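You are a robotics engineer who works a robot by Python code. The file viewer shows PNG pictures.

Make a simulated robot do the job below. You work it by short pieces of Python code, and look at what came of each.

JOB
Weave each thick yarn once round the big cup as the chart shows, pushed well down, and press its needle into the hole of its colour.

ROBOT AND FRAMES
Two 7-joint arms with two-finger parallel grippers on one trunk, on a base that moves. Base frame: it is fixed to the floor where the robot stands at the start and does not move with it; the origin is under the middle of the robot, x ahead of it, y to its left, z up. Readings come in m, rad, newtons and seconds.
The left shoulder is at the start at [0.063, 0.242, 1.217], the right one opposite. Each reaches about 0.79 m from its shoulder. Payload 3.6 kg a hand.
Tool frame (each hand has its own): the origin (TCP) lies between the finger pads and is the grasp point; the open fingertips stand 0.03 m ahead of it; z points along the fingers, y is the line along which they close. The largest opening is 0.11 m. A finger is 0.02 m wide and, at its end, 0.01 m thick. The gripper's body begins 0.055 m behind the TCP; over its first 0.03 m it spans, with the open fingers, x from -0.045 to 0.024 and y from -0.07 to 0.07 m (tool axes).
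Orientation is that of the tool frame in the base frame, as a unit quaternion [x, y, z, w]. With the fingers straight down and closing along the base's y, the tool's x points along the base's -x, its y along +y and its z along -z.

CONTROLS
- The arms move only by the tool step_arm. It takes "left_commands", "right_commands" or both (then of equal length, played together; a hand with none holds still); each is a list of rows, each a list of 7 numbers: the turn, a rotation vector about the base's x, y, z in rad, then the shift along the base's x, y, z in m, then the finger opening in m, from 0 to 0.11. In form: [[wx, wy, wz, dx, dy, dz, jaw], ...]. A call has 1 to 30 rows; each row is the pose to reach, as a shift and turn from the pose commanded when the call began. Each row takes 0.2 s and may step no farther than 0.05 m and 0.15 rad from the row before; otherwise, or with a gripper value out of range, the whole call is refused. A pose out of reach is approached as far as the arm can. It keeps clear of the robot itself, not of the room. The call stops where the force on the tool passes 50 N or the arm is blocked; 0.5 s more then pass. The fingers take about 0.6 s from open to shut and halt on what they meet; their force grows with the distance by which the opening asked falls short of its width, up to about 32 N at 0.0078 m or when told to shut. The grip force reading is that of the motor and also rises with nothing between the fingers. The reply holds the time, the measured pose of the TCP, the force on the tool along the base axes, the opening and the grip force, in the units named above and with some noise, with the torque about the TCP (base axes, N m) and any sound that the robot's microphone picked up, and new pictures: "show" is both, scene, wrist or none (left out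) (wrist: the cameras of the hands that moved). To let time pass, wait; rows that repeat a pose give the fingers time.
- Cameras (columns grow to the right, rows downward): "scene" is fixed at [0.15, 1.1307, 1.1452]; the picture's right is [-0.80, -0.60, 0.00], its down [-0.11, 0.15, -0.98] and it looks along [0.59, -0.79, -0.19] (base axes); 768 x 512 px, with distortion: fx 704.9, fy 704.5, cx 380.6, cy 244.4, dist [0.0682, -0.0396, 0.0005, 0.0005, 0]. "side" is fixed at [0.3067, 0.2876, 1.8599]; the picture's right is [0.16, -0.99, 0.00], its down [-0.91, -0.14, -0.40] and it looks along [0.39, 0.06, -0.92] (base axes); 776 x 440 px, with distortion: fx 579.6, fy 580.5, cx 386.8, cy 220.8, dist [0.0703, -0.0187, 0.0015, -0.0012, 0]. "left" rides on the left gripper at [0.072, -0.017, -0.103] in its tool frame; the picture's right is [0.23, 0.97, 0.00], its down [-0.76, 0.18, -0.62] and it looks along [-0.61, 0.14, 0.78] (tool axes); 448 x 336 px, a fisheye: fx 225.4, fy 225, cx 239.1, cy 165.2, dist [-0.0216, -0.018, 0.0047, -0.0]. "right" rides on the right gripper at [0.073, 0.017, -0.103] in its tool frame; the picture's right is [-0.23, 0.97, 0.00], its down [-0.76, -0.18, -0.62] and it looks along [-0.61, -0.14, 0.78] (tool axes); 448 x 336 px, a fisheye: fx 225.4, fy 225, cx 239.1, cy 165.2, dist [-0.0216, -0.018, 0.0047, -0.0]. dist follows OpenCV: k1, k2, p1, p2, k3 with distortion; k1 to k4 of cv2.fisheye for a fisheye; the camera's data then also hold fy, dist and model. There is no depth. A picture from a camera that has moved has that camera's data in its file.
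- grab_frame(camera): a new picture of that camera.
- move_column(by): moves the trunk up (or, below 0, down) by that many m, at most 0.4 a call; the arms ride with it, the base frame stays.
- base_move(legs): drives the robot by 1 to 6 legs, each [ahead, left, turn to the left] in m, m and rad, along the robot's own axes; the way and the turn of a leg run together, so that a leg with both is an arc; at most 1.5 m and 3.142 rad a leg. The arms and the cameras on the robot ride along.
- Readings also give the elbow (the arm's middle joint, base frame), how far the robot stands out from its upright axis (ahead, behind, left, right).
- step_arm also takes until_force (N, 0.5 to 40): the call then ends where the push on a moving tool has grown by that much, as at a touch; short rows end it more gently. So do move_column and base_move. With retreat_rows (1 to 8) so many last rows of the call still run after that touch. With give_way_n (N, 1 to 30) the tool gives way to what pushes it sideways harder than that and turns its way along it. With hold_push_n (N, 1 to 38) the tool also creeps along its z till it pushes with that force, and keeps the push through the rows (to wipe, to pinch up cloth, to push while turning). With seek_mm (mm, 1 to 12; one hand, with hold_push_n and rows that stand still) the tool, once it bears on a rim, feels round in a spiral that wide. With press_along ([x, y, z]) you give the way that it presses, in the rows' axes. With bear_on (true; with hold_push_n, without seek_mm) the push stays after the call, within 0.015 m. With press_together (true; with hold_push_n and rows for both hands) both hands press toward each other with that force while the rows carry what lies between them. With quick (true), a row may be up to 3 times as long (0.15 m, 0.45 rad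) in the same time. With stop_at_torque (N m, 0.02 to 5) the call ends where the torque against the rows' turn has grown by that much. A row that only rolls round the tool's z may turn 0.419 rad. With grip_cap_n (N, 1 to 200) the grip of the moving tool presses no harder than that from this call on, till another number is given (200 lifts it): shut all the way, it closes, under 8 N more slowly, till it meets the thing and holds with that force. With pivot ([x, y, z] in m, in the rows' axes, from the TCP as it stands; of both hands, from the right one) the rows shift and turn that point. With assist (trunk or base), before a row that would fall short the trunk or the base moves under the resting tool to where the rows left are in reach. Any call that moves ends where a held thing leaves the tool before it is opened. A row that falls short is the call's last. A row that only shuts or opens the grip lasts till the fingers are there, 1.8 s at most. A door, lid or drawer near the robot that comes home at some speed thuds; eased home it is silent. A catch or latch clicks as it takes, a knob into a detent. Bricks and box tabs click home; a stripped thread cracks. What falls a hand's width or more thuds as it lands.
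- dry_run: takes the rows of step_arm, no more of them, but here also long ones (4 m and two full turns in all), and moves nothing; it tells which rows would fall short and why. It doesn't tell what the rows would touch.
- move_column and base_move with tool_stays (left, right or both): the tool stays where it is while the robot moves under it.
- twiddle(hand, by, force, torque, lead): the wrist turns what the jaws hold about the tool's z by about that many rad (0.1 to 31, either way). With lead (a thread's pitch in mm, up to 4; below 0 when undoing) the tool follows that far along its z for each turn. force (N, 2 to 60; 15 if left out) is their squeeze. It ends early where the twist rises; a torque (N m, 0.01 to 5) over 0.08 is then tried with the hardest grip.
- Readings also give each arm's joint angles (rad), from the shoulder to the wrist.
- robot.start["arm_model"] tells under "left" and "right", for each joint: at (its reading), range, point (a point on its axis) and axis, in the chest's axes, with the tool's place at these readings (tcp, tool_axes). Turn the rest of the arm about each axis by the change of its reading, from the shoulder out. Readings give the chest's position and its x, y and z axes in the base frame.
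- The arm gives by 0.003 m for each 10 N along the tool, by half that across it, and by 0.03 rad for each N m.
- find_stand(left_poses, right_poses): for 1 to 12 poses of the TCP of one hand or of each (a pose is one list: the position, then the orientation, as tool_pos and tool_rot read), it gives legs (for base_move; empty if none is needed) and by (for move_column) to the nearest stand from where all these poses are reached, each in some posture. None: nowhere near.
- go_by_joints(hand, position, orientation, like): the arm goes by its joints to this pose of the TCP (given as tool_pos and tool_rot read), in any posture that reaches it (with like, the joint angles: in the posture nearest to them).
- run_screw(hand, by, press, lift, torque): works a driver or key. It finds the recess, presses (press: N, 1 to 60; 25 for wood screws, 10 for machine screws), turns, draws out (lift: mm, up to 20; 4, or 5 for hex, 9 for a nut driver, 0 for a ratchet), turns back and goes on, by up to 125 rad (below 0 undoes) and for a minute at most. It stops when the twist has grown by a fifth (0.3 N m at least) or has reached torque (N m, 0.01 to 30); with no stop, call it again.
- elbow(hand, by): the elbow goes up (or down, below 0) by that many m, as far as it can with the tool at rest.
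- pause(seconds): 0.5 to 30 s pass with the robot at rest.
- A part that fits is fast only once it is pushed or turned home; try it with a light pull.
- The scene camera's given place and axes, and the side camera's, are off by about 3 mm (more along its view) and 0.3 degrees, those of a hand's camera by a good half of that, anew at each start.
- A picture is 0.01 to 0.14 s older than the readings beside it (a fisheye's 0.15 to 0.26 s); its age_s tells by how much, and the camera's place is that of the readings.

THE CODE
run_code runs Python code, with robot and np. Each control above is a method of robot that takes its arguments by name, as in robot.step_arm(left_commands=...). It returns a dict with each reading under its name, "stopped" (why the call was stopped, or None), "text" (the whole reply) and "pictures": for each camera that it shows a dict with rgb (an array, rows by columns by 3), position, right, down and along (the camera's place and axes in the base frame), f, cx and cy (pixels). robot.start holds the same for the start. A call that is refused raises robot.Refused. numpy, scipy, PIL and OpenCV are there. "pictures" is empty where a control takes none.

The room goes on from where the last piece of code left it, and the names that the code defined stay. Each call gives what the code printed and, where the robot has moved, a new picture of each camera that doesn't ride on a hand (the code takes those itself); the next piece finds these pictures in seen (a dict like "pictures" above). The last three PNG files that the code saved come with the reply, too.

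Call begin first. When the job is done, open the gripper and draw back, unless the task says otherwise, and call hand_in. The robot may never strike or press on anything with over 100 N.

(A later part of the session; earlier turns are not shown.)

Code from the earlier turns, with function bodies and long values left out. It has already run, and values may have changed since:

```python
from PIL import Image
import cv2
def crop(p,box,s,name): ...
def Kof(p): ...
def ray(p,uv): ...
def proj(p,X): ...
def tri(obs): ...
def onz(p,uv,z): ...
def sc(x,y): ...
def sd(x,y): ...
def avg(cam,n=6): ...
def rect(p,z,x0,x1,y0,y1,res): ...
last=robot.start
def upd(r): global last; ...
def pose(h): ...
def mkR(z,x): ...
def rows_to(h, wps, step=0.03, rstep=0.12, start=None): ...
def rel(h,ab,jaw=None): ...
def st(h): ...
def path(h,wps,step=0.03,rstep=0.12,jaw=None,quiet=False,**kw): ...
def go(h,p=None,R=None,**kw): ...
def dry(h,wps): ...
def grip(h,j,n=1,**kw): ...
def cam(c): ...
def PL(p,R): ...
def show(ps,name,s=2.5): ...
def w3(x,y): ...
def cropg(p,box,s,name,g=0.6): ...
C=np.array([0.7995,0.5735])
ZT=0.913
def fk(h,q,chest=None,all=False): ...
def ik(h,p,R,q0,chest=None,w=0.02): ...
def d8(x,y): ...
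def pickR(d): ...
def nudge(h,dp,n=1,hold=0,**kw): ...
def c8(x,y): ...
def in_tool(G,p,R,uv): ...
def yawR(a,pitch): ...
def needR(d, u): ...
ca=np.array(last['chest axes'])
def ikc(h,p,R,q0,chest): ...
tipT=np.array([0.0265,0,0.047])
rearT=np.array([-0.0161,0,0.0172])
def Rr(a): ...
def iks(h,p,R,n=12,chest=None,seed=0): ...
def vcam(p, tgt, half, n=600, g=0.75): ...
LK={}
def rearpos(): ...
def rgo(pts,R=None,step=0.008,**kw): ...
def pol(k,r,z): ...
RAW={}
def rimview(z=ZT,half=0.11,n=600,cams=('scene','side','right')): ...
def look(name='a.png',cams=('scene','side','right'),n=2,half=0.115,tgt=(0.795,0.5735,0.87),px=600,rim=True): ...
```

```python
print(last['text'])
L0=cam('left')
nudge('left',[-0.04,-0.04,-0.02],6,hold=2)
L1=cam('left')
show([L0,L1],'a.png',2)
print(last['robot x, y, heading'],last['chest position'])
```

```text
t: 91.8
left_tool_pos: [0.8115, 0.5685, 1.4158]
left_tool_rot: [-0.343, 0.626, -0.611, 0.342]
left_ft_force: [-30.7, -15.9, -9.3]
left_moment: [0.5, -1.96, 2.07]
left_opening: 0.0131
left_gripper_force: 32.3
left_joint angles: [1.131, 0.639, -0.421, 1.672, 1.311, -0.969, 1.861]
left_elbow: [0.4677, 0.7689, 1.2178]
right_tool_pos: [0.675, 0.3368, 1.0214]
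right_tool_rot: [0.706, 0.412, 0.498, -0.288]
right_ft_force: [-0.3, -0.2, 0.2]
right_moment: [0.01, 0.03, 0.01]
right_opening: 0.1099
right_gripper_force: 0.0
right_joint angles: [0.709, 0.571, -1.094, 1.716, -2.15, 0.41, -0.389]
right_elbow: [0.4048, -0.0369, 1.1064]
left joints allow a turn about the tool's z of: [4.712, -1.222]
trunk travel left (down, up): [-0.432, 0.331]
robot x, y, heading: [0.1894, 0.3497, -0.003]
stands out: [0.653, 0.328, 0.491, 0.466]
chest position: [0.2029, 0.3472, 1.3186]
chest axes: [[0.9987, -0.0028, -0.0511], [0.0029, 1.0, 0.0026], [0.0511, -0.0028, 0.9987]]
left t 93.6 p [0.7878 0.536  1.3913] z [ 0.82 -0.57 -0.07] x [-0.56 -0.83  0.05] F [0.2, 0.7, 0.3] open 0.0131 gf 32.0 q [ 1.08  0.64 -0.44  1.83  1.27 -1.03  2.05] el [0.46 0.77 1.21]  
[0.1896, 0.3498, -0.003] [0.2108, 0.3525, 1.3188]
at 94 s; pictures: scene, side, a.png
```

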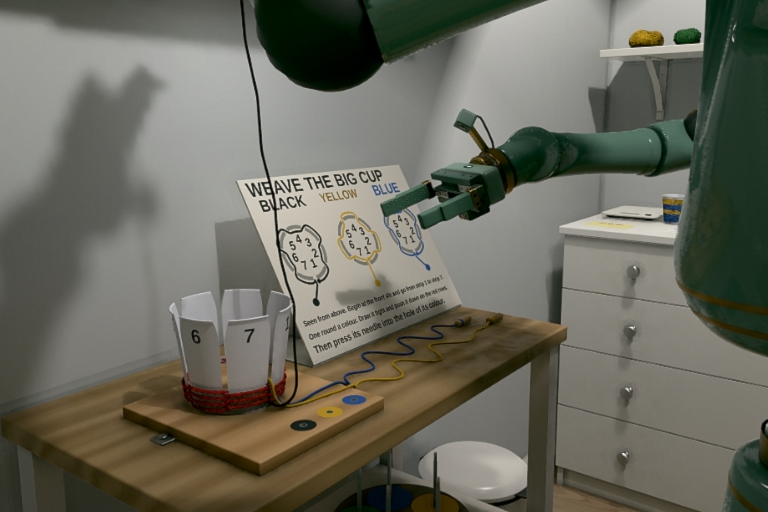

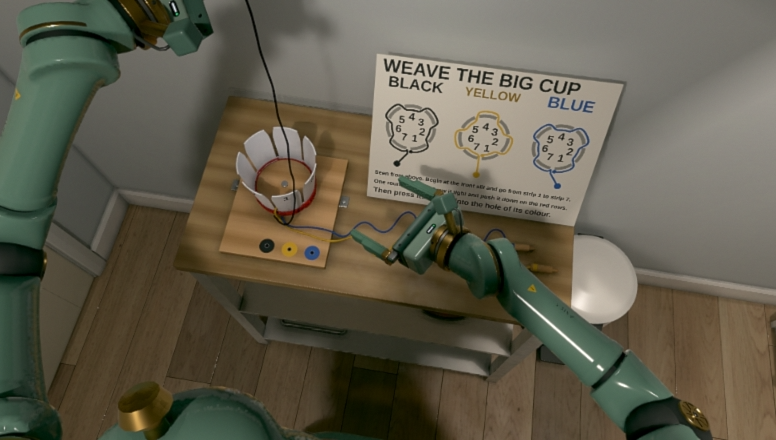

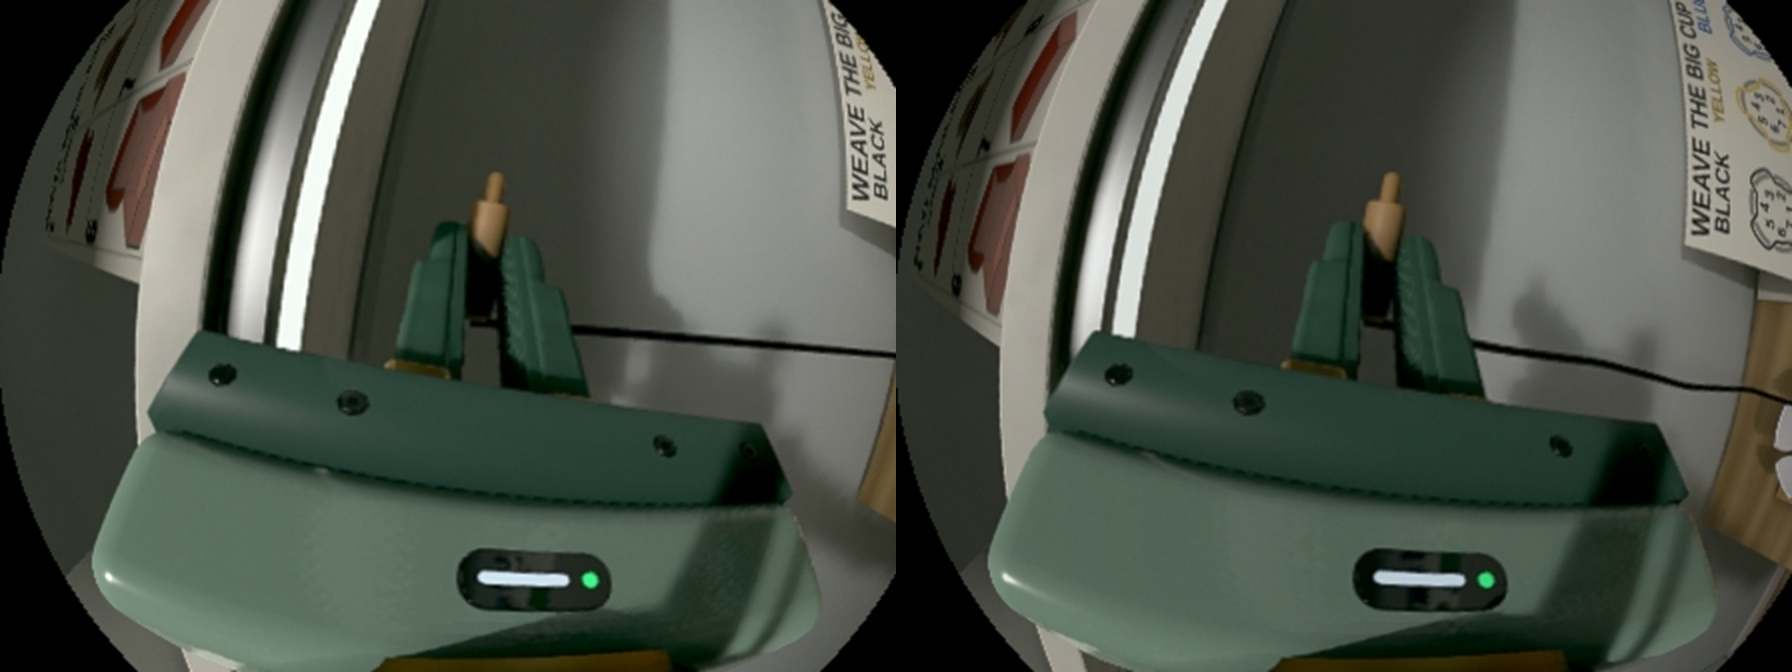

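```python
def w2(x,y): return ((x+0.5)/2-0.5,(y+0.5)/2-0.5)
def edge(o1,o2):
    A=[];b=[]
    for p,uv in (o1,o2):
        d=ray(p,uv);n=np.array([-d[2],d[0]]);A.append(n);b.append(n@p['position'][[0,2]])
    return np.linalg.solve(A,b)
for nm,a,b in [('front top',(148,200),(1008-896,200)),('front bottom',(212,200),(1078-896,200)),('light',(300,200),(1140-896,200)),('wall',(368,200),(1218-896,200))]:
    print(nm,edge((L0,w2(*a)),(L1,w2(*b))))
chest=(np.array([0.295,0.35,1.17]),ca)
for yaw in [-90,-60,-30,0,45]:
    R=pickR([np.cos(np.radians(yaw)),np.sin(np.radians(yaw))])[0]
    print(yaw)
    q=np.array([1.5,0.3,-1.5,1.5,1.96,-0.5,2.5])
    for p in [[0.70,0.5,0.93],[0.82,0.46,0.93],[0.92,0.55,0.93],[0.85,0.68,0.93],[0.70,0.64,0.93]]:
        q,e,m=ikc('left',np.array(p)-R.apply(rearT),R,q,chest);print('   ',q.round(2),round(e,3),round(m,2))
```

```text
front top [0.6106 1.3787]
front bottom [1.5968 1.9173]
light [0.8011 1.4691]
wall [1.0136 1.4813]
-90
    [ 1.64  0.95 -1.7   1.93  2.18 -1.09  2.69] 0.002 0.31
    [ 1.48  0.57 -1.41  1.32  2.26 -1.39  2.6 ] 0.002 0.4
    [ 1.49  0.15 -0.38  0.23  1.64 -1.94  2.16] 0.134 0.19
    [ 1.31  0.67 -0.87  0.83  2.33 -2.03  2.33] 0.002 0.53
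    [ 1.34  1.22 -1.32  1.8   2.39 -1.43  2.43] 0.002 0.47
-60
    [ 2.3   0.72 -2.57  2.08  2.06 -0.32  3.  ] 0.32 0.0
    [ 2.    0.56 -2.22  1.61  2.17 -0.57  3.  ] 0.007 0.0
    [ 1.47  0.54 -1.31  0.97  2.09 -1.3   2.76] 0.003 0.24
    [ 1.42  0.95 -1.32  1.26  2.23 -1.32  2.65] 0.002 0.35
    [ 1.49  1.35 -1.54  2.03  2.   -1.03  2.94] 0.005 0.06
-30
    [ 2.25  0.75 -2.57  2.    2.34 -0.25  3.  ] 1.684 0.0
    [ 2.18  0.38 -2.57  1.61  2.59 -0.25  3.  ] 0.956 0.0
    [ 2.07  0.39 -2.57  1.25  2.59 -0.43  3.  ] 0.105 0.0
    [ 2.19  0.83 -2.57  1.54  2.28 -0.47  3.  ] 0.045 0.0
    [ 2.32  1.28 -2.57  2.01  2.05 -0.55  3.  ] 1.123 0.0
0
    [ 0.62  0.35 -0.6   2.29  2.3   2.63 -0.33] 0.004 0.22
    [ 0.75 -0.01 -0.42  1.77  2.34  2.24 -0.38] 0.001 0.39
    [ 0.93 -0.08 -0.03  1.35  2.47  1.88 -0.55] 0.001 0.32
    [ 0.78 -0.01  0.3   1.69  2.37  2.14 -1.04] 0.001 0.39
    [ 0.37  0.24  0.07  2.33  2.36  2.58 -0.92] 0.003 0.18
45
    [ 1.41  0.49 -1.47  2.07  2.72  2.84  0.92] 0.004 0.02
    [ 1.17  0.16 -1.03  1.49  2.31  2.71  0.44] 0.003 0.15
    [ 1.09 -0.06 -0.34  1.06  2.15  2.09  0.28] 0.001 0.35
    [ 0.81  0.05 -0.01  1.58  1.96  2.24 -0.21] 0.001 0.45
    [ 0.45 -0.2   0.02  2.23  1.41  2.59 -0.73] 0.005 0.2
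at 94 s; pictures: none, as the robot has not moved
```

```python
go('right',[0.62,0.28,1.17])
rgo([[0.70,0.55,1.37],[0.62,0.55,1.33]],step=0.012)
rgo([[0.58,0.54,1.27]],R=Rr(25),step=0.012)
r=upd(robot.move_column(by=-0.15));st('left');st('right');print(last['chest position'])
dry('left',[([0.58,0.52,1.02],Rr(60)),([0.62,0.50,0.98],Rr(90))])
```

```text
right t 96.7 p [0.6201 0.2817 1.1701] z [ 0.47  0.81 -0.34] x [0.17 0.3  0.94] F [-0.2, -0.1, 0.2] open 0.1099 gf 0.0 q [ 0.77  0.86 -0.87  2.24 -2.3   0.75 -0.09] el [ 0.38 -0.11  1.16]  
left t 100.6 p [0.6163 0.5473 1.3388] z [ 0.81 -0.58 -0.08] x [-0.57 -0.82  0.05] F [-0.9, -0.3, -0.6] open 0.0131 gf 32.0 q [ 0.55  0.99 -0.13  2.51  1.17 -1.03  2.43] el [0.34 0.85 1.18]  
  >> left hand out of reach, approached as far as the arm can: row 17 (row 17: joint 4 at its end (1 is at the shoulder); short by 0.01 m and 0.0 rad)
rear [0.6395 0.5505 1.3367]
left t 101.2 p [0.616  0.5468 1.3384] z [ 0.81 -0.58 -0.07] x [-0.57 -0.82  0.05] F [0.4, 0.4, 0.2] open 0.0131 gf 31.5 q [ 0.55  0.98 -0.13  2.51  1.16 -1.03  2.44] el [0.34 0.85 1.18]  
  >> left hand out of reach, approached as far as the arm can: row 1 (row 1: joint 4 at its end (1 is at the shoulder); short by 0.012 m and 0.035 rad)
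rear [0.6392 0.5501 1.3363]
left t 102.1 p [0.6176 0.5485 1.331 ] z [ 0.81 -0.58 -0.08] x [-0.58 -0.81  0.05] F [0.7, -0.1, -0.4] open 0.0131 gf 32.1 q [ 0.54  0.99 -0.13  2.51  1.17 -1.01  2.42] el [0.34 0.85 1.17]  
right t 102.1 p [0.6207 0.2806 1.1647] z [ 0.47  0.82 -0.34] x [0.17 0.3  0.94] F [-1.1, -0.1, 0.7] open 0.1099 gf 0.0 q [ 0.78  0.87 -0.88  2.24 -2.29  0.74 -0.09] el [ 0.39 -0.11  1.16]  
[0.2086, 0.3519, 1.3135]
6 left hand would fall short: row 1, 2 (row 1: joint 4 at its end (1 is at the shoulder); short by 0.059 m and 0.175 rad; another posture of the arm reaches the last pose; with assist the robot looks for a place from which the rows are in reach)
at 102 s; pictures: scene, side
```

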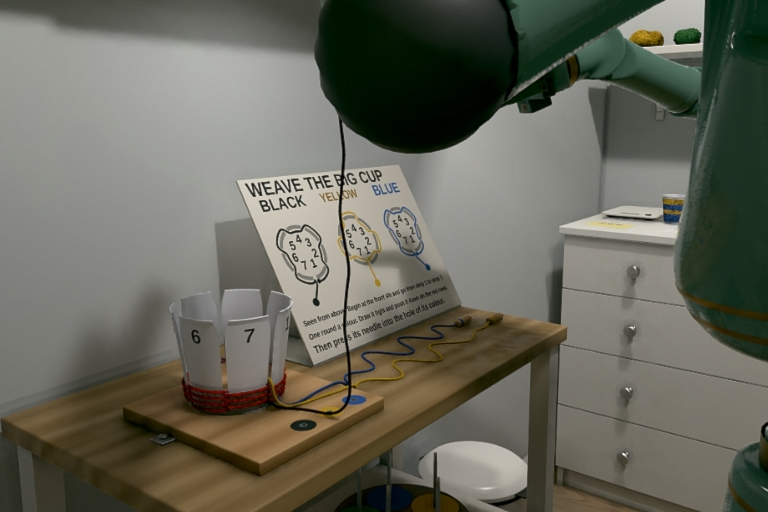

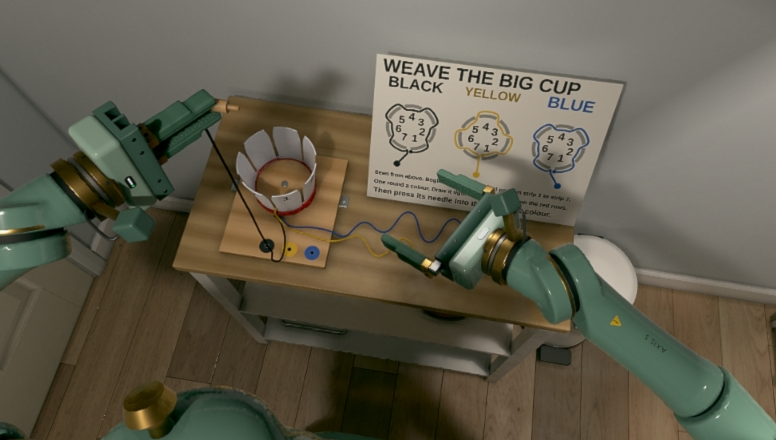

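```python
go('right',[0.60,0.10,1.12])
def rw(q,R): return (np.array(q)-R.apply(rearT),R)
W=[rw([0.66,0.50,1.28],Rr(20)),rw([0.635,0.42,1.18],Rr(45)),rw([0.63,0.36,1.07],Rr(70)),rw([0.65,0.40,1.0],Rr(90))]
dry('left',W)
```

```text
right t 104.0 p [0.6007 0.099  1.1221] z [ 0.46  0.82 -0.34] x [0.17 0.3  0.94] F [0.5, -0.7, -0.7] open 0.1099 gf 0.0 q [ 0.22  1.38 -0.48  2.09 -0.89  0.53 -1.4 ] el [ 0.27 -0.19  1.25]  
6 left hand would fall short: row 6 (row 6: the arm would meet the robot's body; short by 0.052 m and 0.227 rad; another posture of the arm reaches the last pose; with assist the robot looks for a place from which the rows are in reach)
at 104 s; pictures: scene, side
```

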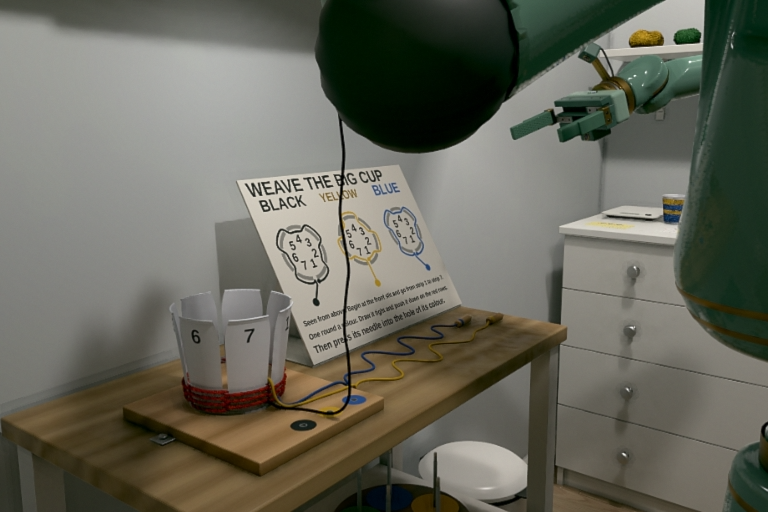

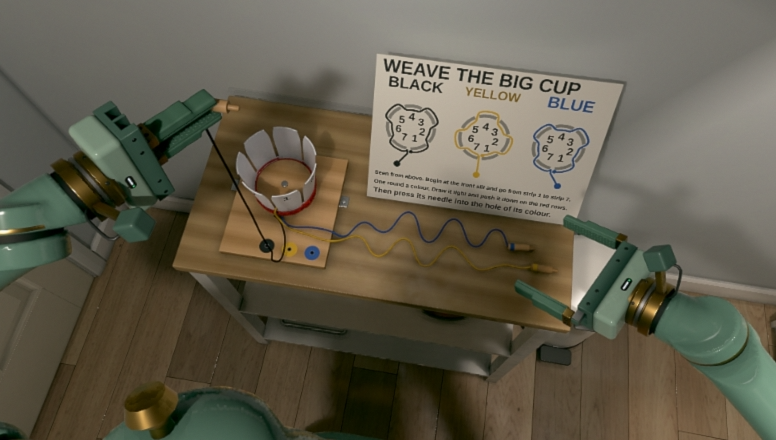

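```python
path('left',W[:2],step=0.012,rstep=0.06)
r=upd(robot.elbow(hand='left',by=0.12));st('left')
W2=[rw([0.635,0.37,1.07],Rr(70)),rw([0.66,0.42,1.0],Rr(90))]
dry('left',W2)
```

```text
left t 107.9 p [0.6181 0.4168 1.1959] z [ 0.58 -0.57 -0.58] x [-0.41 -0.82  0.4 ] F [0.6, 0.6, -0.5] open 0.0131 gf 31.6 q [ 0.69  0.38 -0.51  2.36  1.35 -1.93  3.  ] el [0.43 0.7  1.09]  
left t 108.4 p [0.6181 0.4169 1.1961] z [ 0.58 -0.57 -0.58] x [-0.41 -0.82  0.4 ] F [0.8, -0.1, 0.1] open 0.0131 gf 32.5 q [ 0.69  0.38 -0.51  2.36  1.35 -1.93  3.  ] el [0.43 0.7  1.09]  
3 left hand would fall short: row 3 (row 3: the arm would meet the robot's body; short by 0.048 m and 0.192 rad; another posture of the arm reaches the last pose; with assist the robot looks for a place from which the rows are in reach)
at 109 s; pictures: scene, side
```

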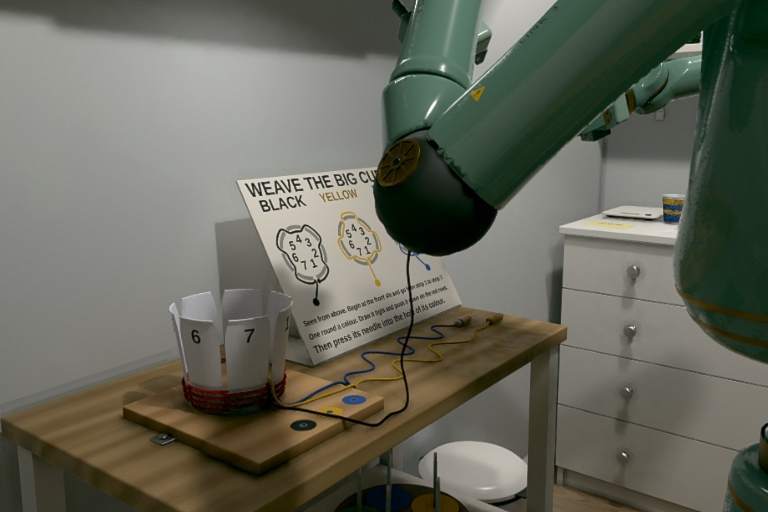

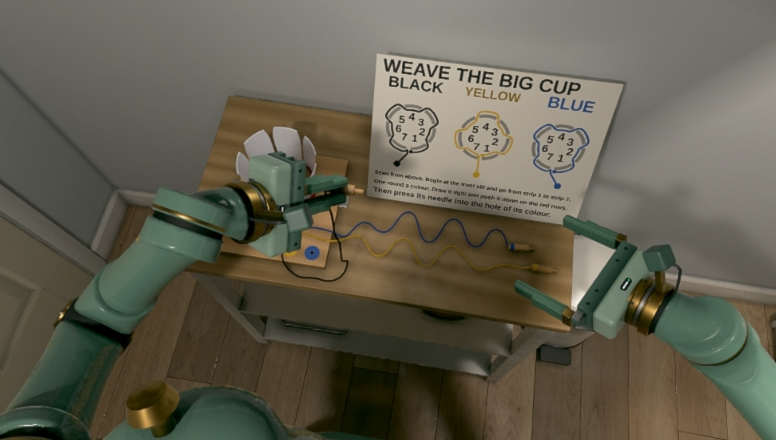

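```python
def Ry(yaw,a=90):
    y=np.radians(yaw);a=np.radians(a);d=np.array([np.cos(y),np.sin(y),0]);f=np.array([-d[1],d[0],0])
    return needR(d,f*np.cos(a)+np.array([0,0,-np.sin(a)]))
W2=[rw([0.635,0.40,1.12],Ry(-115,50)),rw([0.635,0.38,1.05],Ry(-120,65))]
dry('left',W2)
path('left',W2,step=0.012,rstep=0.06)
r=upd(robot.elbow(hand='left',by=0.15));st('left')
dry('left',[rw([0.66,0.42,0.99],Ry(-110,90))])
```

```text
3 every row is in reach
left t 112.9 p [0.6256 0.3816 1.0701] z [ 0.02 -0.67 -0.75] x [-0.61 -0.6   0.52] F [-0.3, 0.6, -0.4] open 0.0131 gf 32.0 q [ 0.69  0.33 -0.61  1.83  1.78 -1.87  2.43] el [0.43 0.68 1.08]  
left t 114.7 p [0.6257 0.3819 1.0698] z [ 0.01 -0.67 -0.74] x [-0.62 -0.59  0.52] F [0.4, -1.3, 0.3] open 0.0131 gf 32.1 q [ 1.3   0.66 -1.46  1.83  1.91 -1.03  2.22] el [0.48 0.76 1.23]  
2 every row is in reach
at 115 s; pictures: scene, side
```

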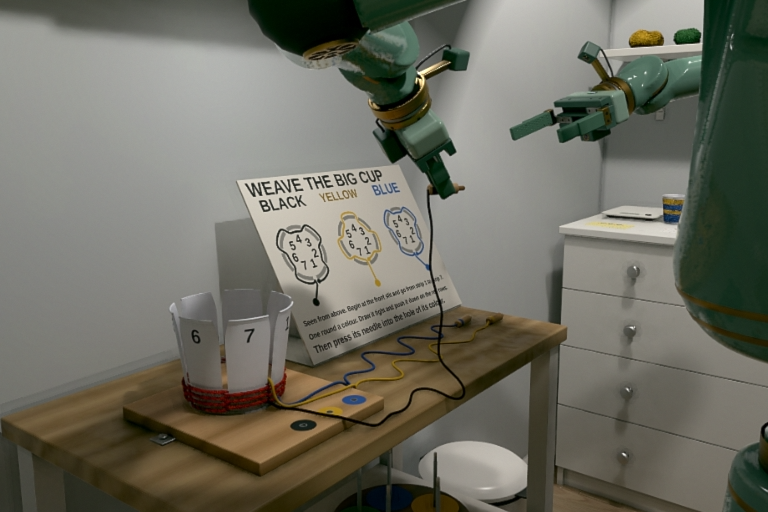

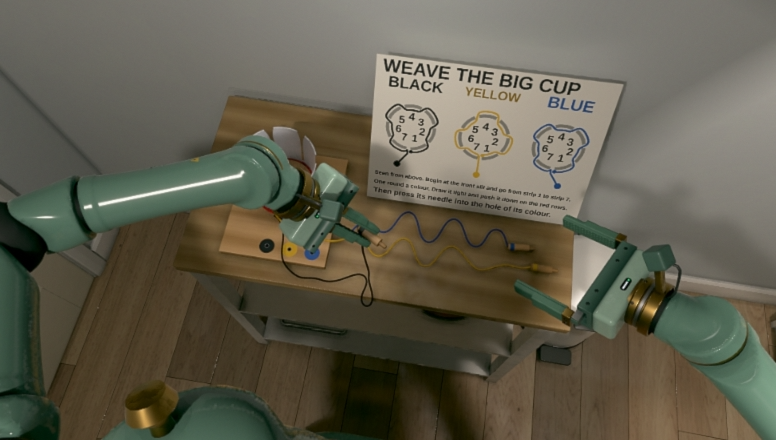

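```python
path('left',[rw([0.65,0.43,1.0],Ry(-100,90))],step=0.012,rstep=0.06)
r=upd(robot.move_column(by=-0.10,tool_stays='both'));print(r['stopped'],r['chest position'])
r=upd(robot.base_move(legs=[[0.05,0.04,0]],tool_stays='left'));print(r['stopped'],r['robot x, y, heading'],r['chest position']);st('left');st('right')
RW=Ry(-90,90)
dry('left',[rw(pol(k,0.11,0.925),RW) for k in [1,2,3,4,5,6,7]])
RW=Ry(-75,90)
dry('left',[rw(pol(k,0.11,0.925),RW) for k in [1,2,3,4,5,6,7]])
```

```text
left t 116.9 p [0.65   0.4262 1.0257] z [-0.1  -0.56 -0.82] x [-0.14 -0.81  0.57] F [0.3, -0.3, 0.0] open 0.0131 gf 32.3 q [ 1.34  0.64 -1.56  1.61  2.13 -1.18  2.54] el [0.49 0.76 1.23]  
None [0.235, 0.3511, 1.214]
None [0.2389, 0.3918, -0.003] [0.2846, 0.3913, 1.2137]
left t 121.5 p [0.65   0.4264 1.0258] z [-0.1  -0.56 -0.82] x [-0.14 -0.81  0.57] F [1.1, -0.6, -0.4] open 0.0131 gf 32.3 q [ 1.62  0.68 -1.57  1.99  2.1  -1.18  2.95] el [0.57 0.81 1.19]  
right t 121.5 p [0.6516 0.1385 1.1203] z [ 0.46  0.82 -0.34] x [0.17 0.3  0.94] F [-0.2, 0.6, 0.2] open 0.1099 gf 0.1 q [ 0.36  1.72 -0.42  2.26 -0.48  0.48 -1.46] el [ 0.32 -0.16  1.25]  
8 left hand would fall short: row 5 (row 5: the arm is stretched; short by 0.036 m and 0.0 rad; another posture of the arm reaches the last pose; with assist the robot looks for a place from which the rows are in reach)
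8 every row is in reach
at 122 s; pictures: scene, side
```

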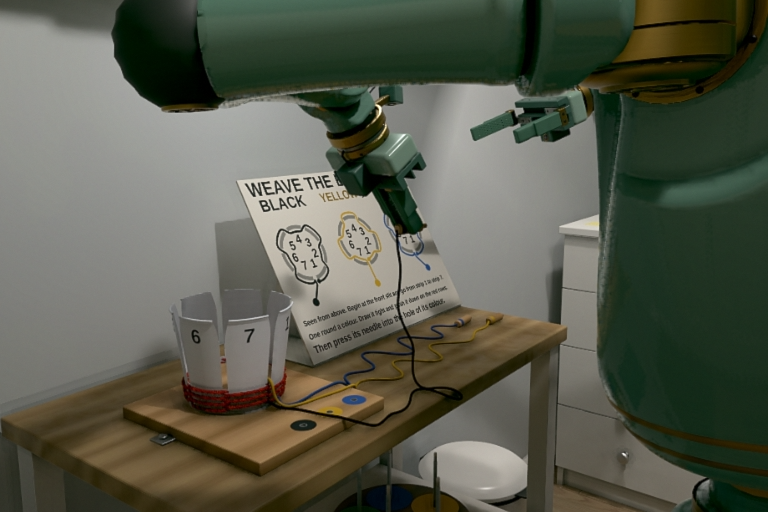

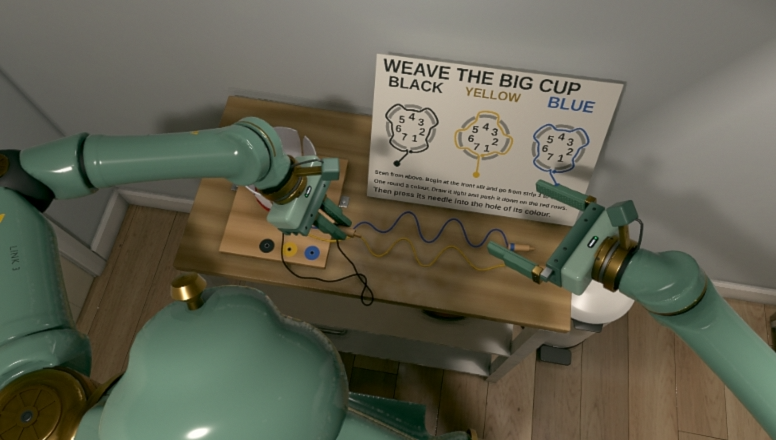

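```python
go('right',[0.69,0.30,0.99],mkR([0.42,0.85,-0.25],[0,0,1]))
RW=Ry(-90,90)
rgo([[0.70,0.46,0.97],pol(1.02,0.10,0.93)],step=0.008,rstep=0.05)
def look4(name='a.png',n=2,half=0.115,tgt=(0.795,0.5735,0.87),px=600):
    ims=[]
    for c in ('scene','side','right','left'):
        RAW[c]=avg(c,n)
        LK[c]=vcam(RAW[c],tgt,half,px)
        ims.append(LK[c]['rgb'] if c!='left' else np.array(Image.fromarray((255*(RAW[c]['rgb'][:224,130:354]/255.)**0.75).astype(np.uint8)).resize((px,px),Image.LANCZOS)))
    Image.fromarray(np.vstack([np.hstack(ims[:2]),np.hstack(ims[2:])])).save(name)
look4()
```

```text
right t 123.7 p [0.6887 0.3006 0.9892] z [ 0.43  0.87 -0.25] x [0.11 0.23 0.97] F [0.0, -1.0, 0.6] open 0.1099 gf 0.1 q [ 0.55  0.87 -0.78  2.1  -1.85  0.5  -0.66] el [ 0.41 -0.07  1.02]  
left t 127.8 p [0.7368 0.4907 0.9537] z [-0.   -0.57 -0.82] x [-0.   -0.82  0.57] F [-0.1, -1.0, -0.8] open 0.0131 gf 32.4 q [ 1.46  0.73 -1.56  1.67  2.1  -1.14  2.69] el [0.55 0.82 1.15]  
rear [0.7368 0.4941 0.9304]
at 128 s; pictures: scene, side, a.png
```

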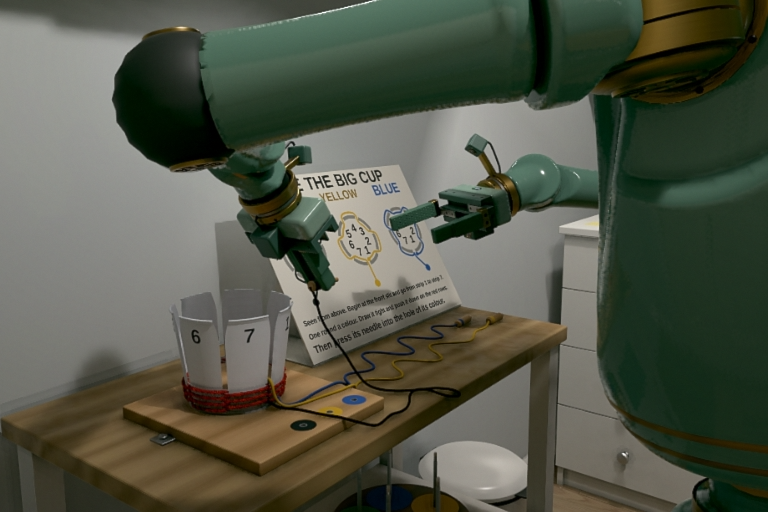

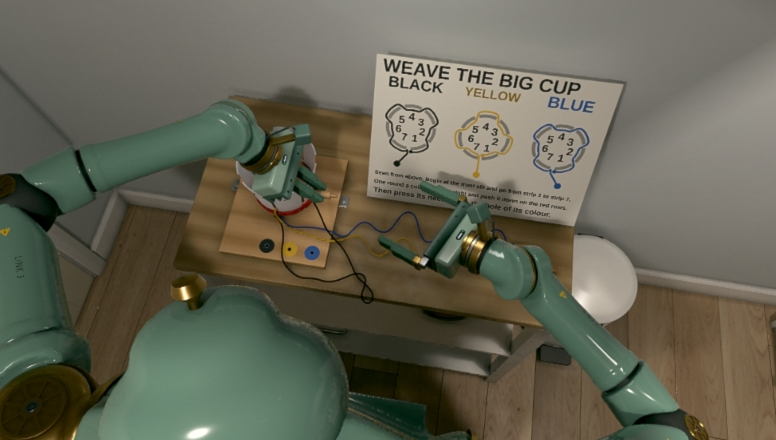

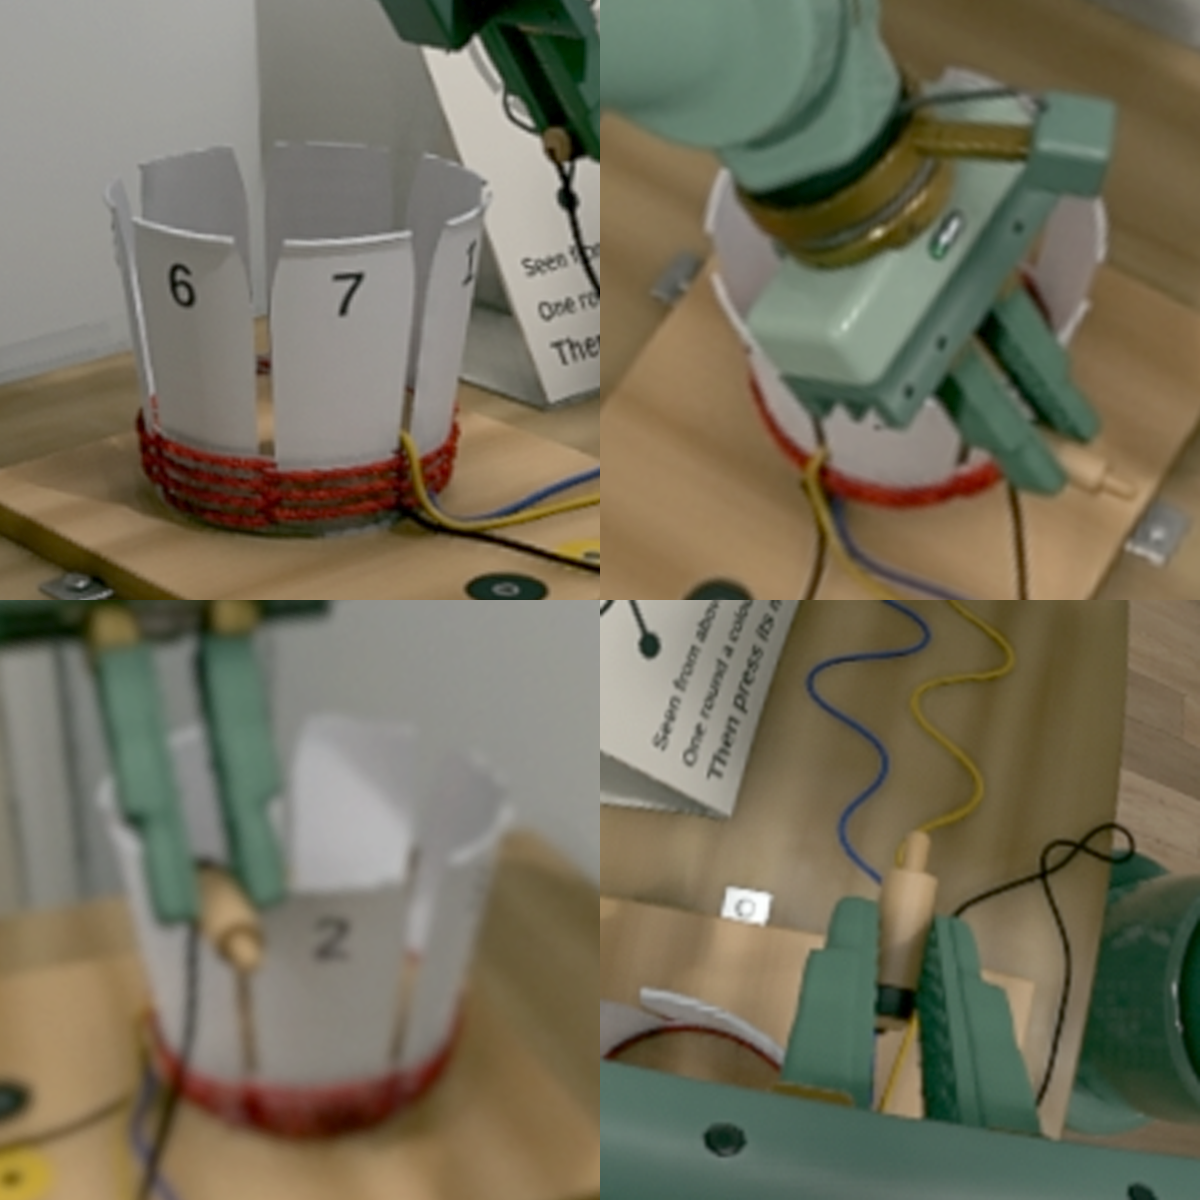

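```python
rgo([pol(1.0,0.085,0.926),pol(1.0,0.05,0.926),pol(1.0,0.02,0.926)],step=0.005,until_force=4)
look4()
```

```text
left t 131.8 p [0.7868 0.5549 0.9481] z [ 0.   -0.58 -0.82] x [ 0.   -0.82  0.58] F [0.0, 0.0, -0.1] open 0.0131 gf 32.0 q [ 1.42  0.74 -1.49  1.41  2.28 -1.27  2.44] el [0.55 0.82 1.14]  
rear [0.7868 0.5581 0.9248]
at 132 s; pictures: scene, side, a.png
```

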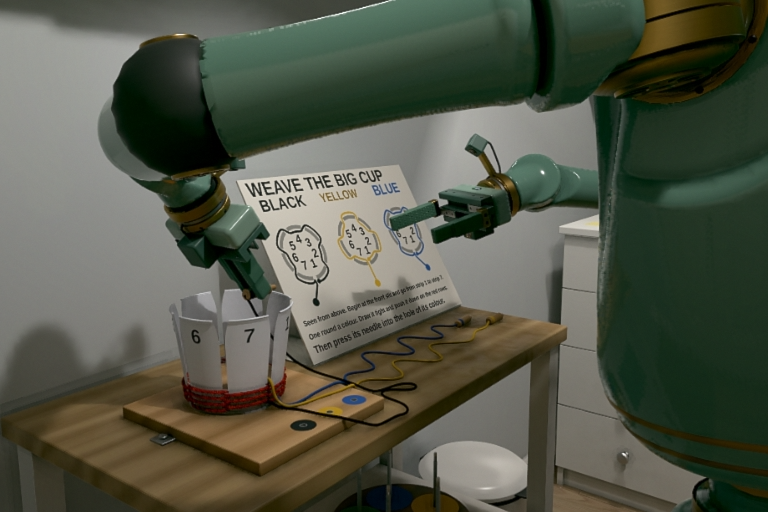

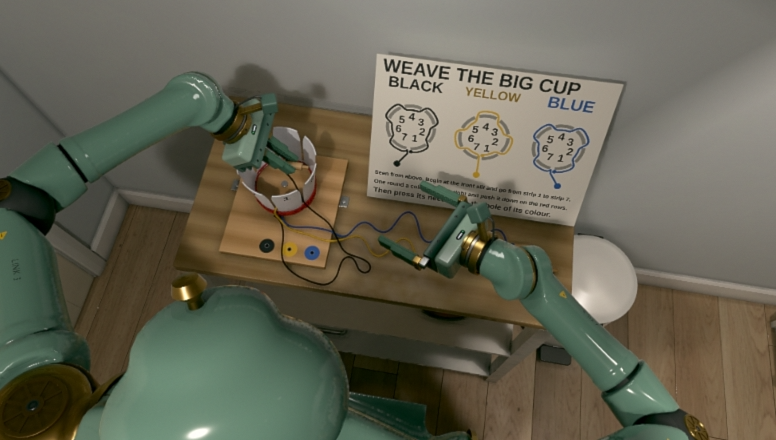

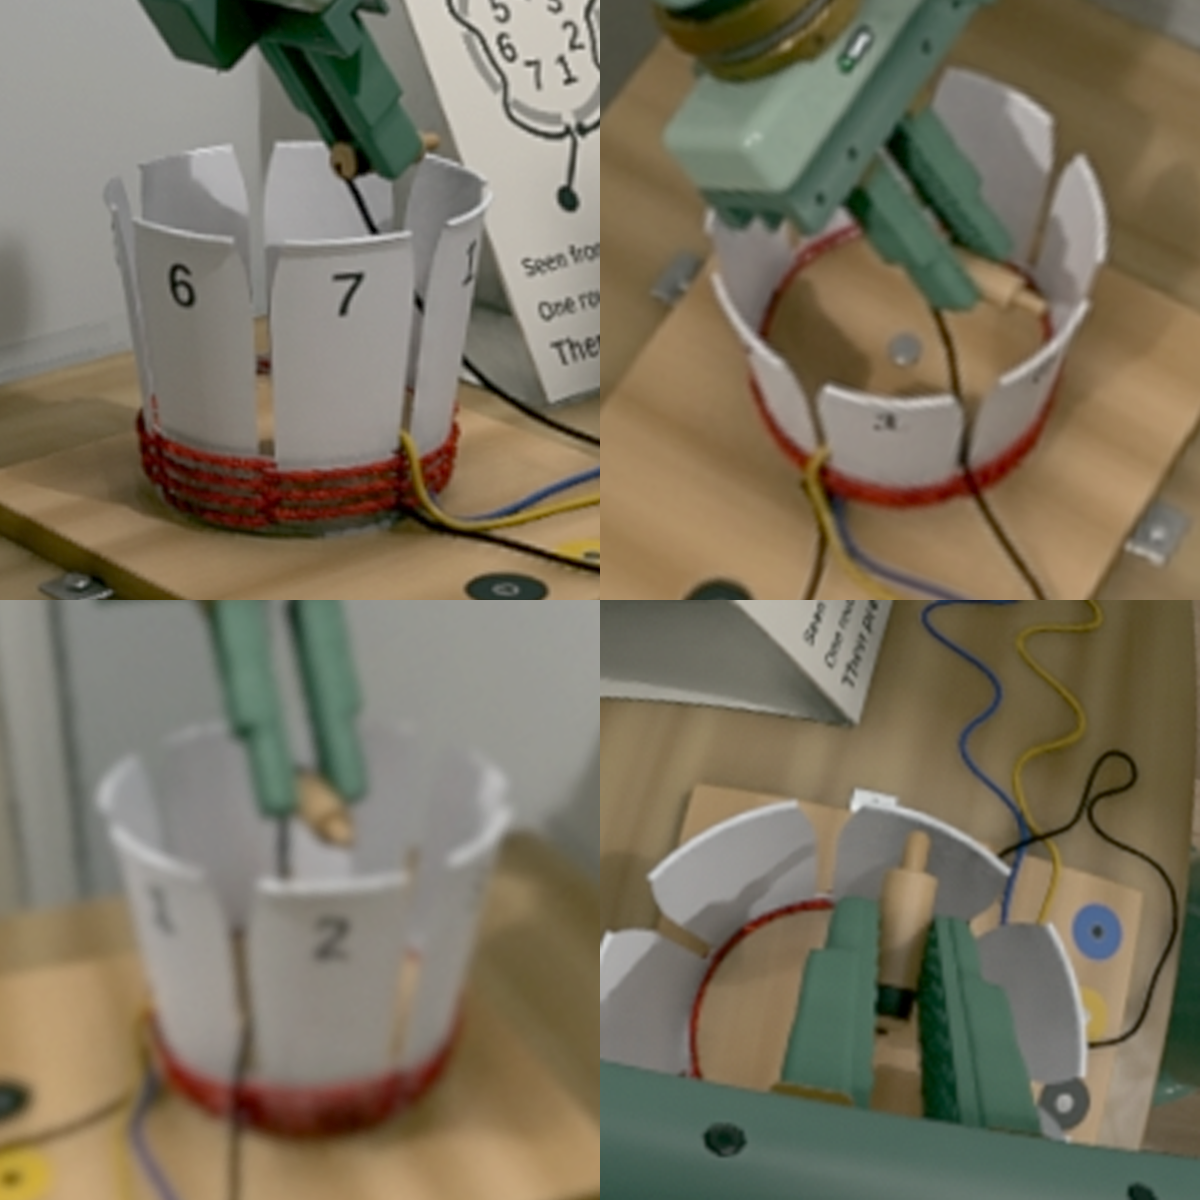

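```python
rgo([[0.825,0.595,0.925],pol(2.1,0.035,0.925),pol(2.05,0.074,0.925)],step=0.005,until_force=4)
look4('a.png')
```

```text
left t 139.3 p [0.8199 0.4983 0.9487] z [ 0.   -0.57 -0.82] x [ 0.   -0.82  0.57] F [1.0, -0.1, -0.2] open 0.0131 gf 32.2 q [ 1.44  0.53 -1.48  1.22  2.26 -1.3   2.46] el [0.58 0.77 1.14]  
rear [0.8199 0.5017 0.9254]
at 140 s; pictures: scene, side, a.png
```

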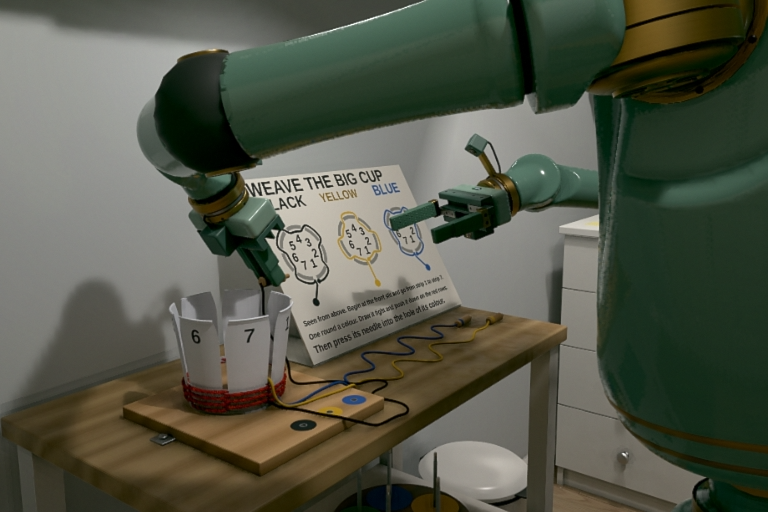

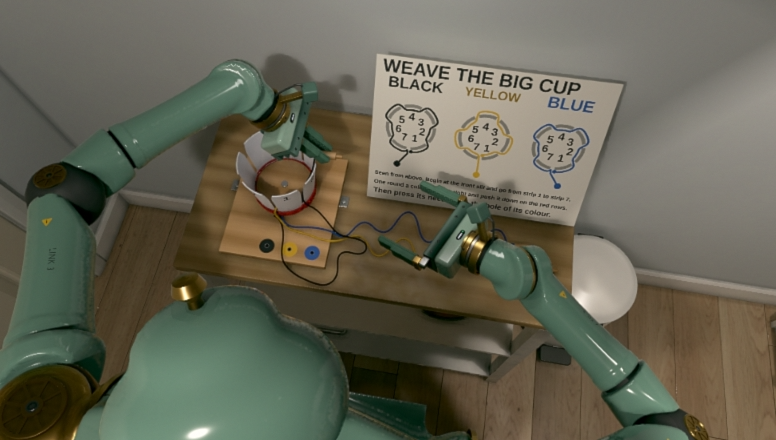

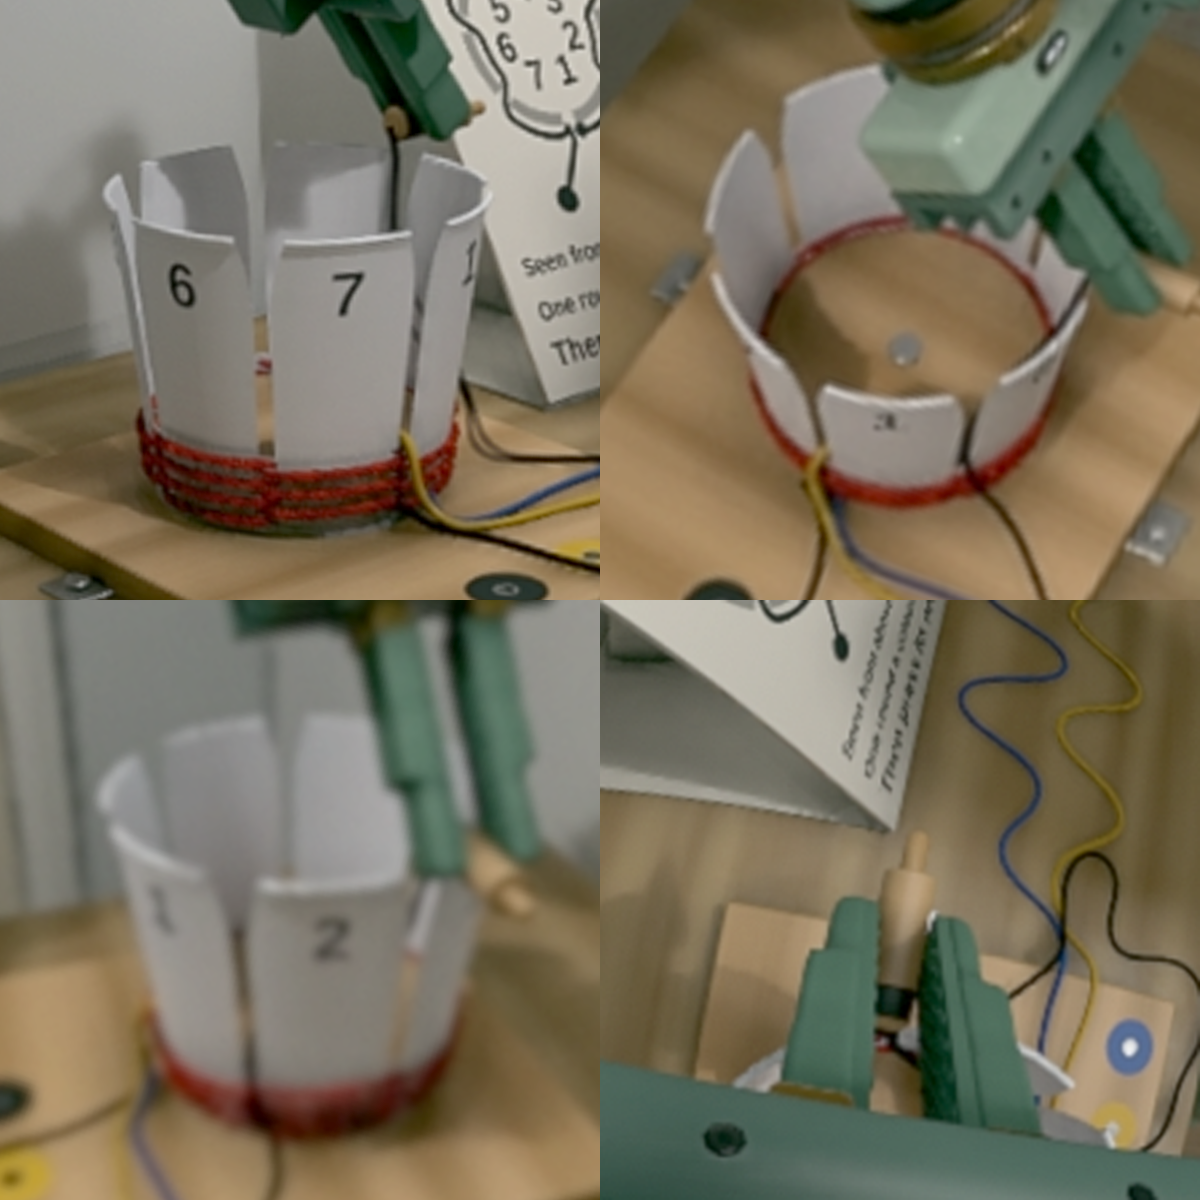

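```python
def boxpts(x0,x1,y0,y1,z0,z1,d=0.005):
    g=np.meshgrid(*[np.linspace(a,b,max(2,int(abs(b-a)/d)+1)) for a,b in((x0,x1),(y0,y1),(z0,z1))]);return np.stack([a.ravel() for a in g],1)
def handpts(op,needle=True,side=-1):
    P=[]
    for sg in (1,-1):
        P+=[boxpts(-.01,.01,sg*op/2,sg*(op/2+.010),0.005,.03,.003),boxpts(-.011,.011,sg*op/2,sg*(op/2+.018),-.055,0.005,.004)]
    P+=[boxpts(-.045,.024,-.07,.07,-.085,-.055,.008),boxpts(-.04,.035,-.065,.065,-.125,-.085,.012),boxpts(.052,.092,side*.017-.02,side*.017+.02,-.125,-.085,.01),boxpts(-.045,.045,-.045,.045,-.24,-.125,.02)]
    if needle:
        ax=(tipT-rearT)/np.linalg.norm(tipT-rearT);e1=np.array([0,1.,0]);e2=np.cross(ax,e1)
        for s_ in np.arange(0,0.0521,0.004):
            r_=0.007 if s_<=0.0405 else 0.003
            P.append(np.array([rearT+ax*s_+r_*(np.cos(a)*e1+np.sin(a)*e2) for a in np.arange(0,6.28,0.6)]))
    return np.vstack(P)
def clear(p,R,HP):
    X=p+R.apply(HP);r=np.hypot(X[:,0]-C[0],X[:,1]-C[1]);z=X[:,2]
    zc=np.clip(z,0.794,ZT);rw_=0.074-(ZT-zc)*0.013/0.089
    dc=np.hypot(np.maximum(abs(r-rw_)-0.0015,0),z-zc).min()
    ontab=(X[:,0]>0.60)&(X[:,1]<0.765)&(X[:,1]>-0.02)
    onb=(X[:,0]>0.645)&(X[:,0]<0.89)&(X[:,1]>0.46)&(X[:,1]<0.675)
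    dt=min((z[ontab]-0.780).min() if ontab.any() else 1,(z[onb]-0.795).min() if onb.any() else 1)
    # chart: slope from (0.817,0.78) to (0.967,1.042), y<0.412
    sd_=-( (X[:,0]-0.817)*0.868-(z-0.78)*0.497)
    dch=np.sqrt(np.maximum(sd_,0)**2+np.maximum(X[:,1]-0.412,0)**2+np.maximum(z-1.043,0)**2).min()
    return np.array([dc,dt,dch,1.012-X[:,0].max(),1.45-z.max()])
HPn=handpts(0.013)
def chk(h,wps,HP=None):
    HP=HPn if HP is None else HP
    c=np.array([clear(p,R,HP) for p,R in rows_to(h,wps,0.005,0.05)]).min(0);print('clearance cup,table,chart,wall,shelf',c);return c
def rsafe(pts,R=None,step=0.005,lim=0.002,f=4,**kw):
    W=[rw(q[0],q[1]) if isinstance(q,tuple) else rw(q,RW if R is None else R) for q in pts]
    c=chk('left',W)
    if c[0]<lim or c[1]<0.002 or c[2]<0.01 or c[3]<0.015 or c[4]<0.01: print('NOT MOVED');return False
    path('left',W,step=step,rstep=0.05,until_force=f,**kw);print('rear',rearpos());return not last['stopped']
RW=Ry(-80,90)
rsafe([(pol(2.08,0.092,0.923),Ry(-90)),(pol(2.15,0.10,0.90),Ry(-88)),pol(2.5,0.105,0.893),pol(2.9,0.108,0.893)])
look4('a.png')
```

```text
clearance cup,table,chart,wall,shelf [0.006  0.091  0.0282 0.0523 0.2793]
left t 145.1 p [0.893  0.5142 0.9169] z [ 0.09 -0.56 -0.82] x [ 0.14 -0.81  0.57] F [-0.6, -0.1, -0.2] open 0.0131 gf 31.6 q [ 1.41  0.3  -1.41  0.66  2.29 -1.34  2.3 ] el [0.6  0.7  1.13]  
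rear [0.8924 0.5175 0.8936]
at 145 s; pictures: scene, side, a.png
```

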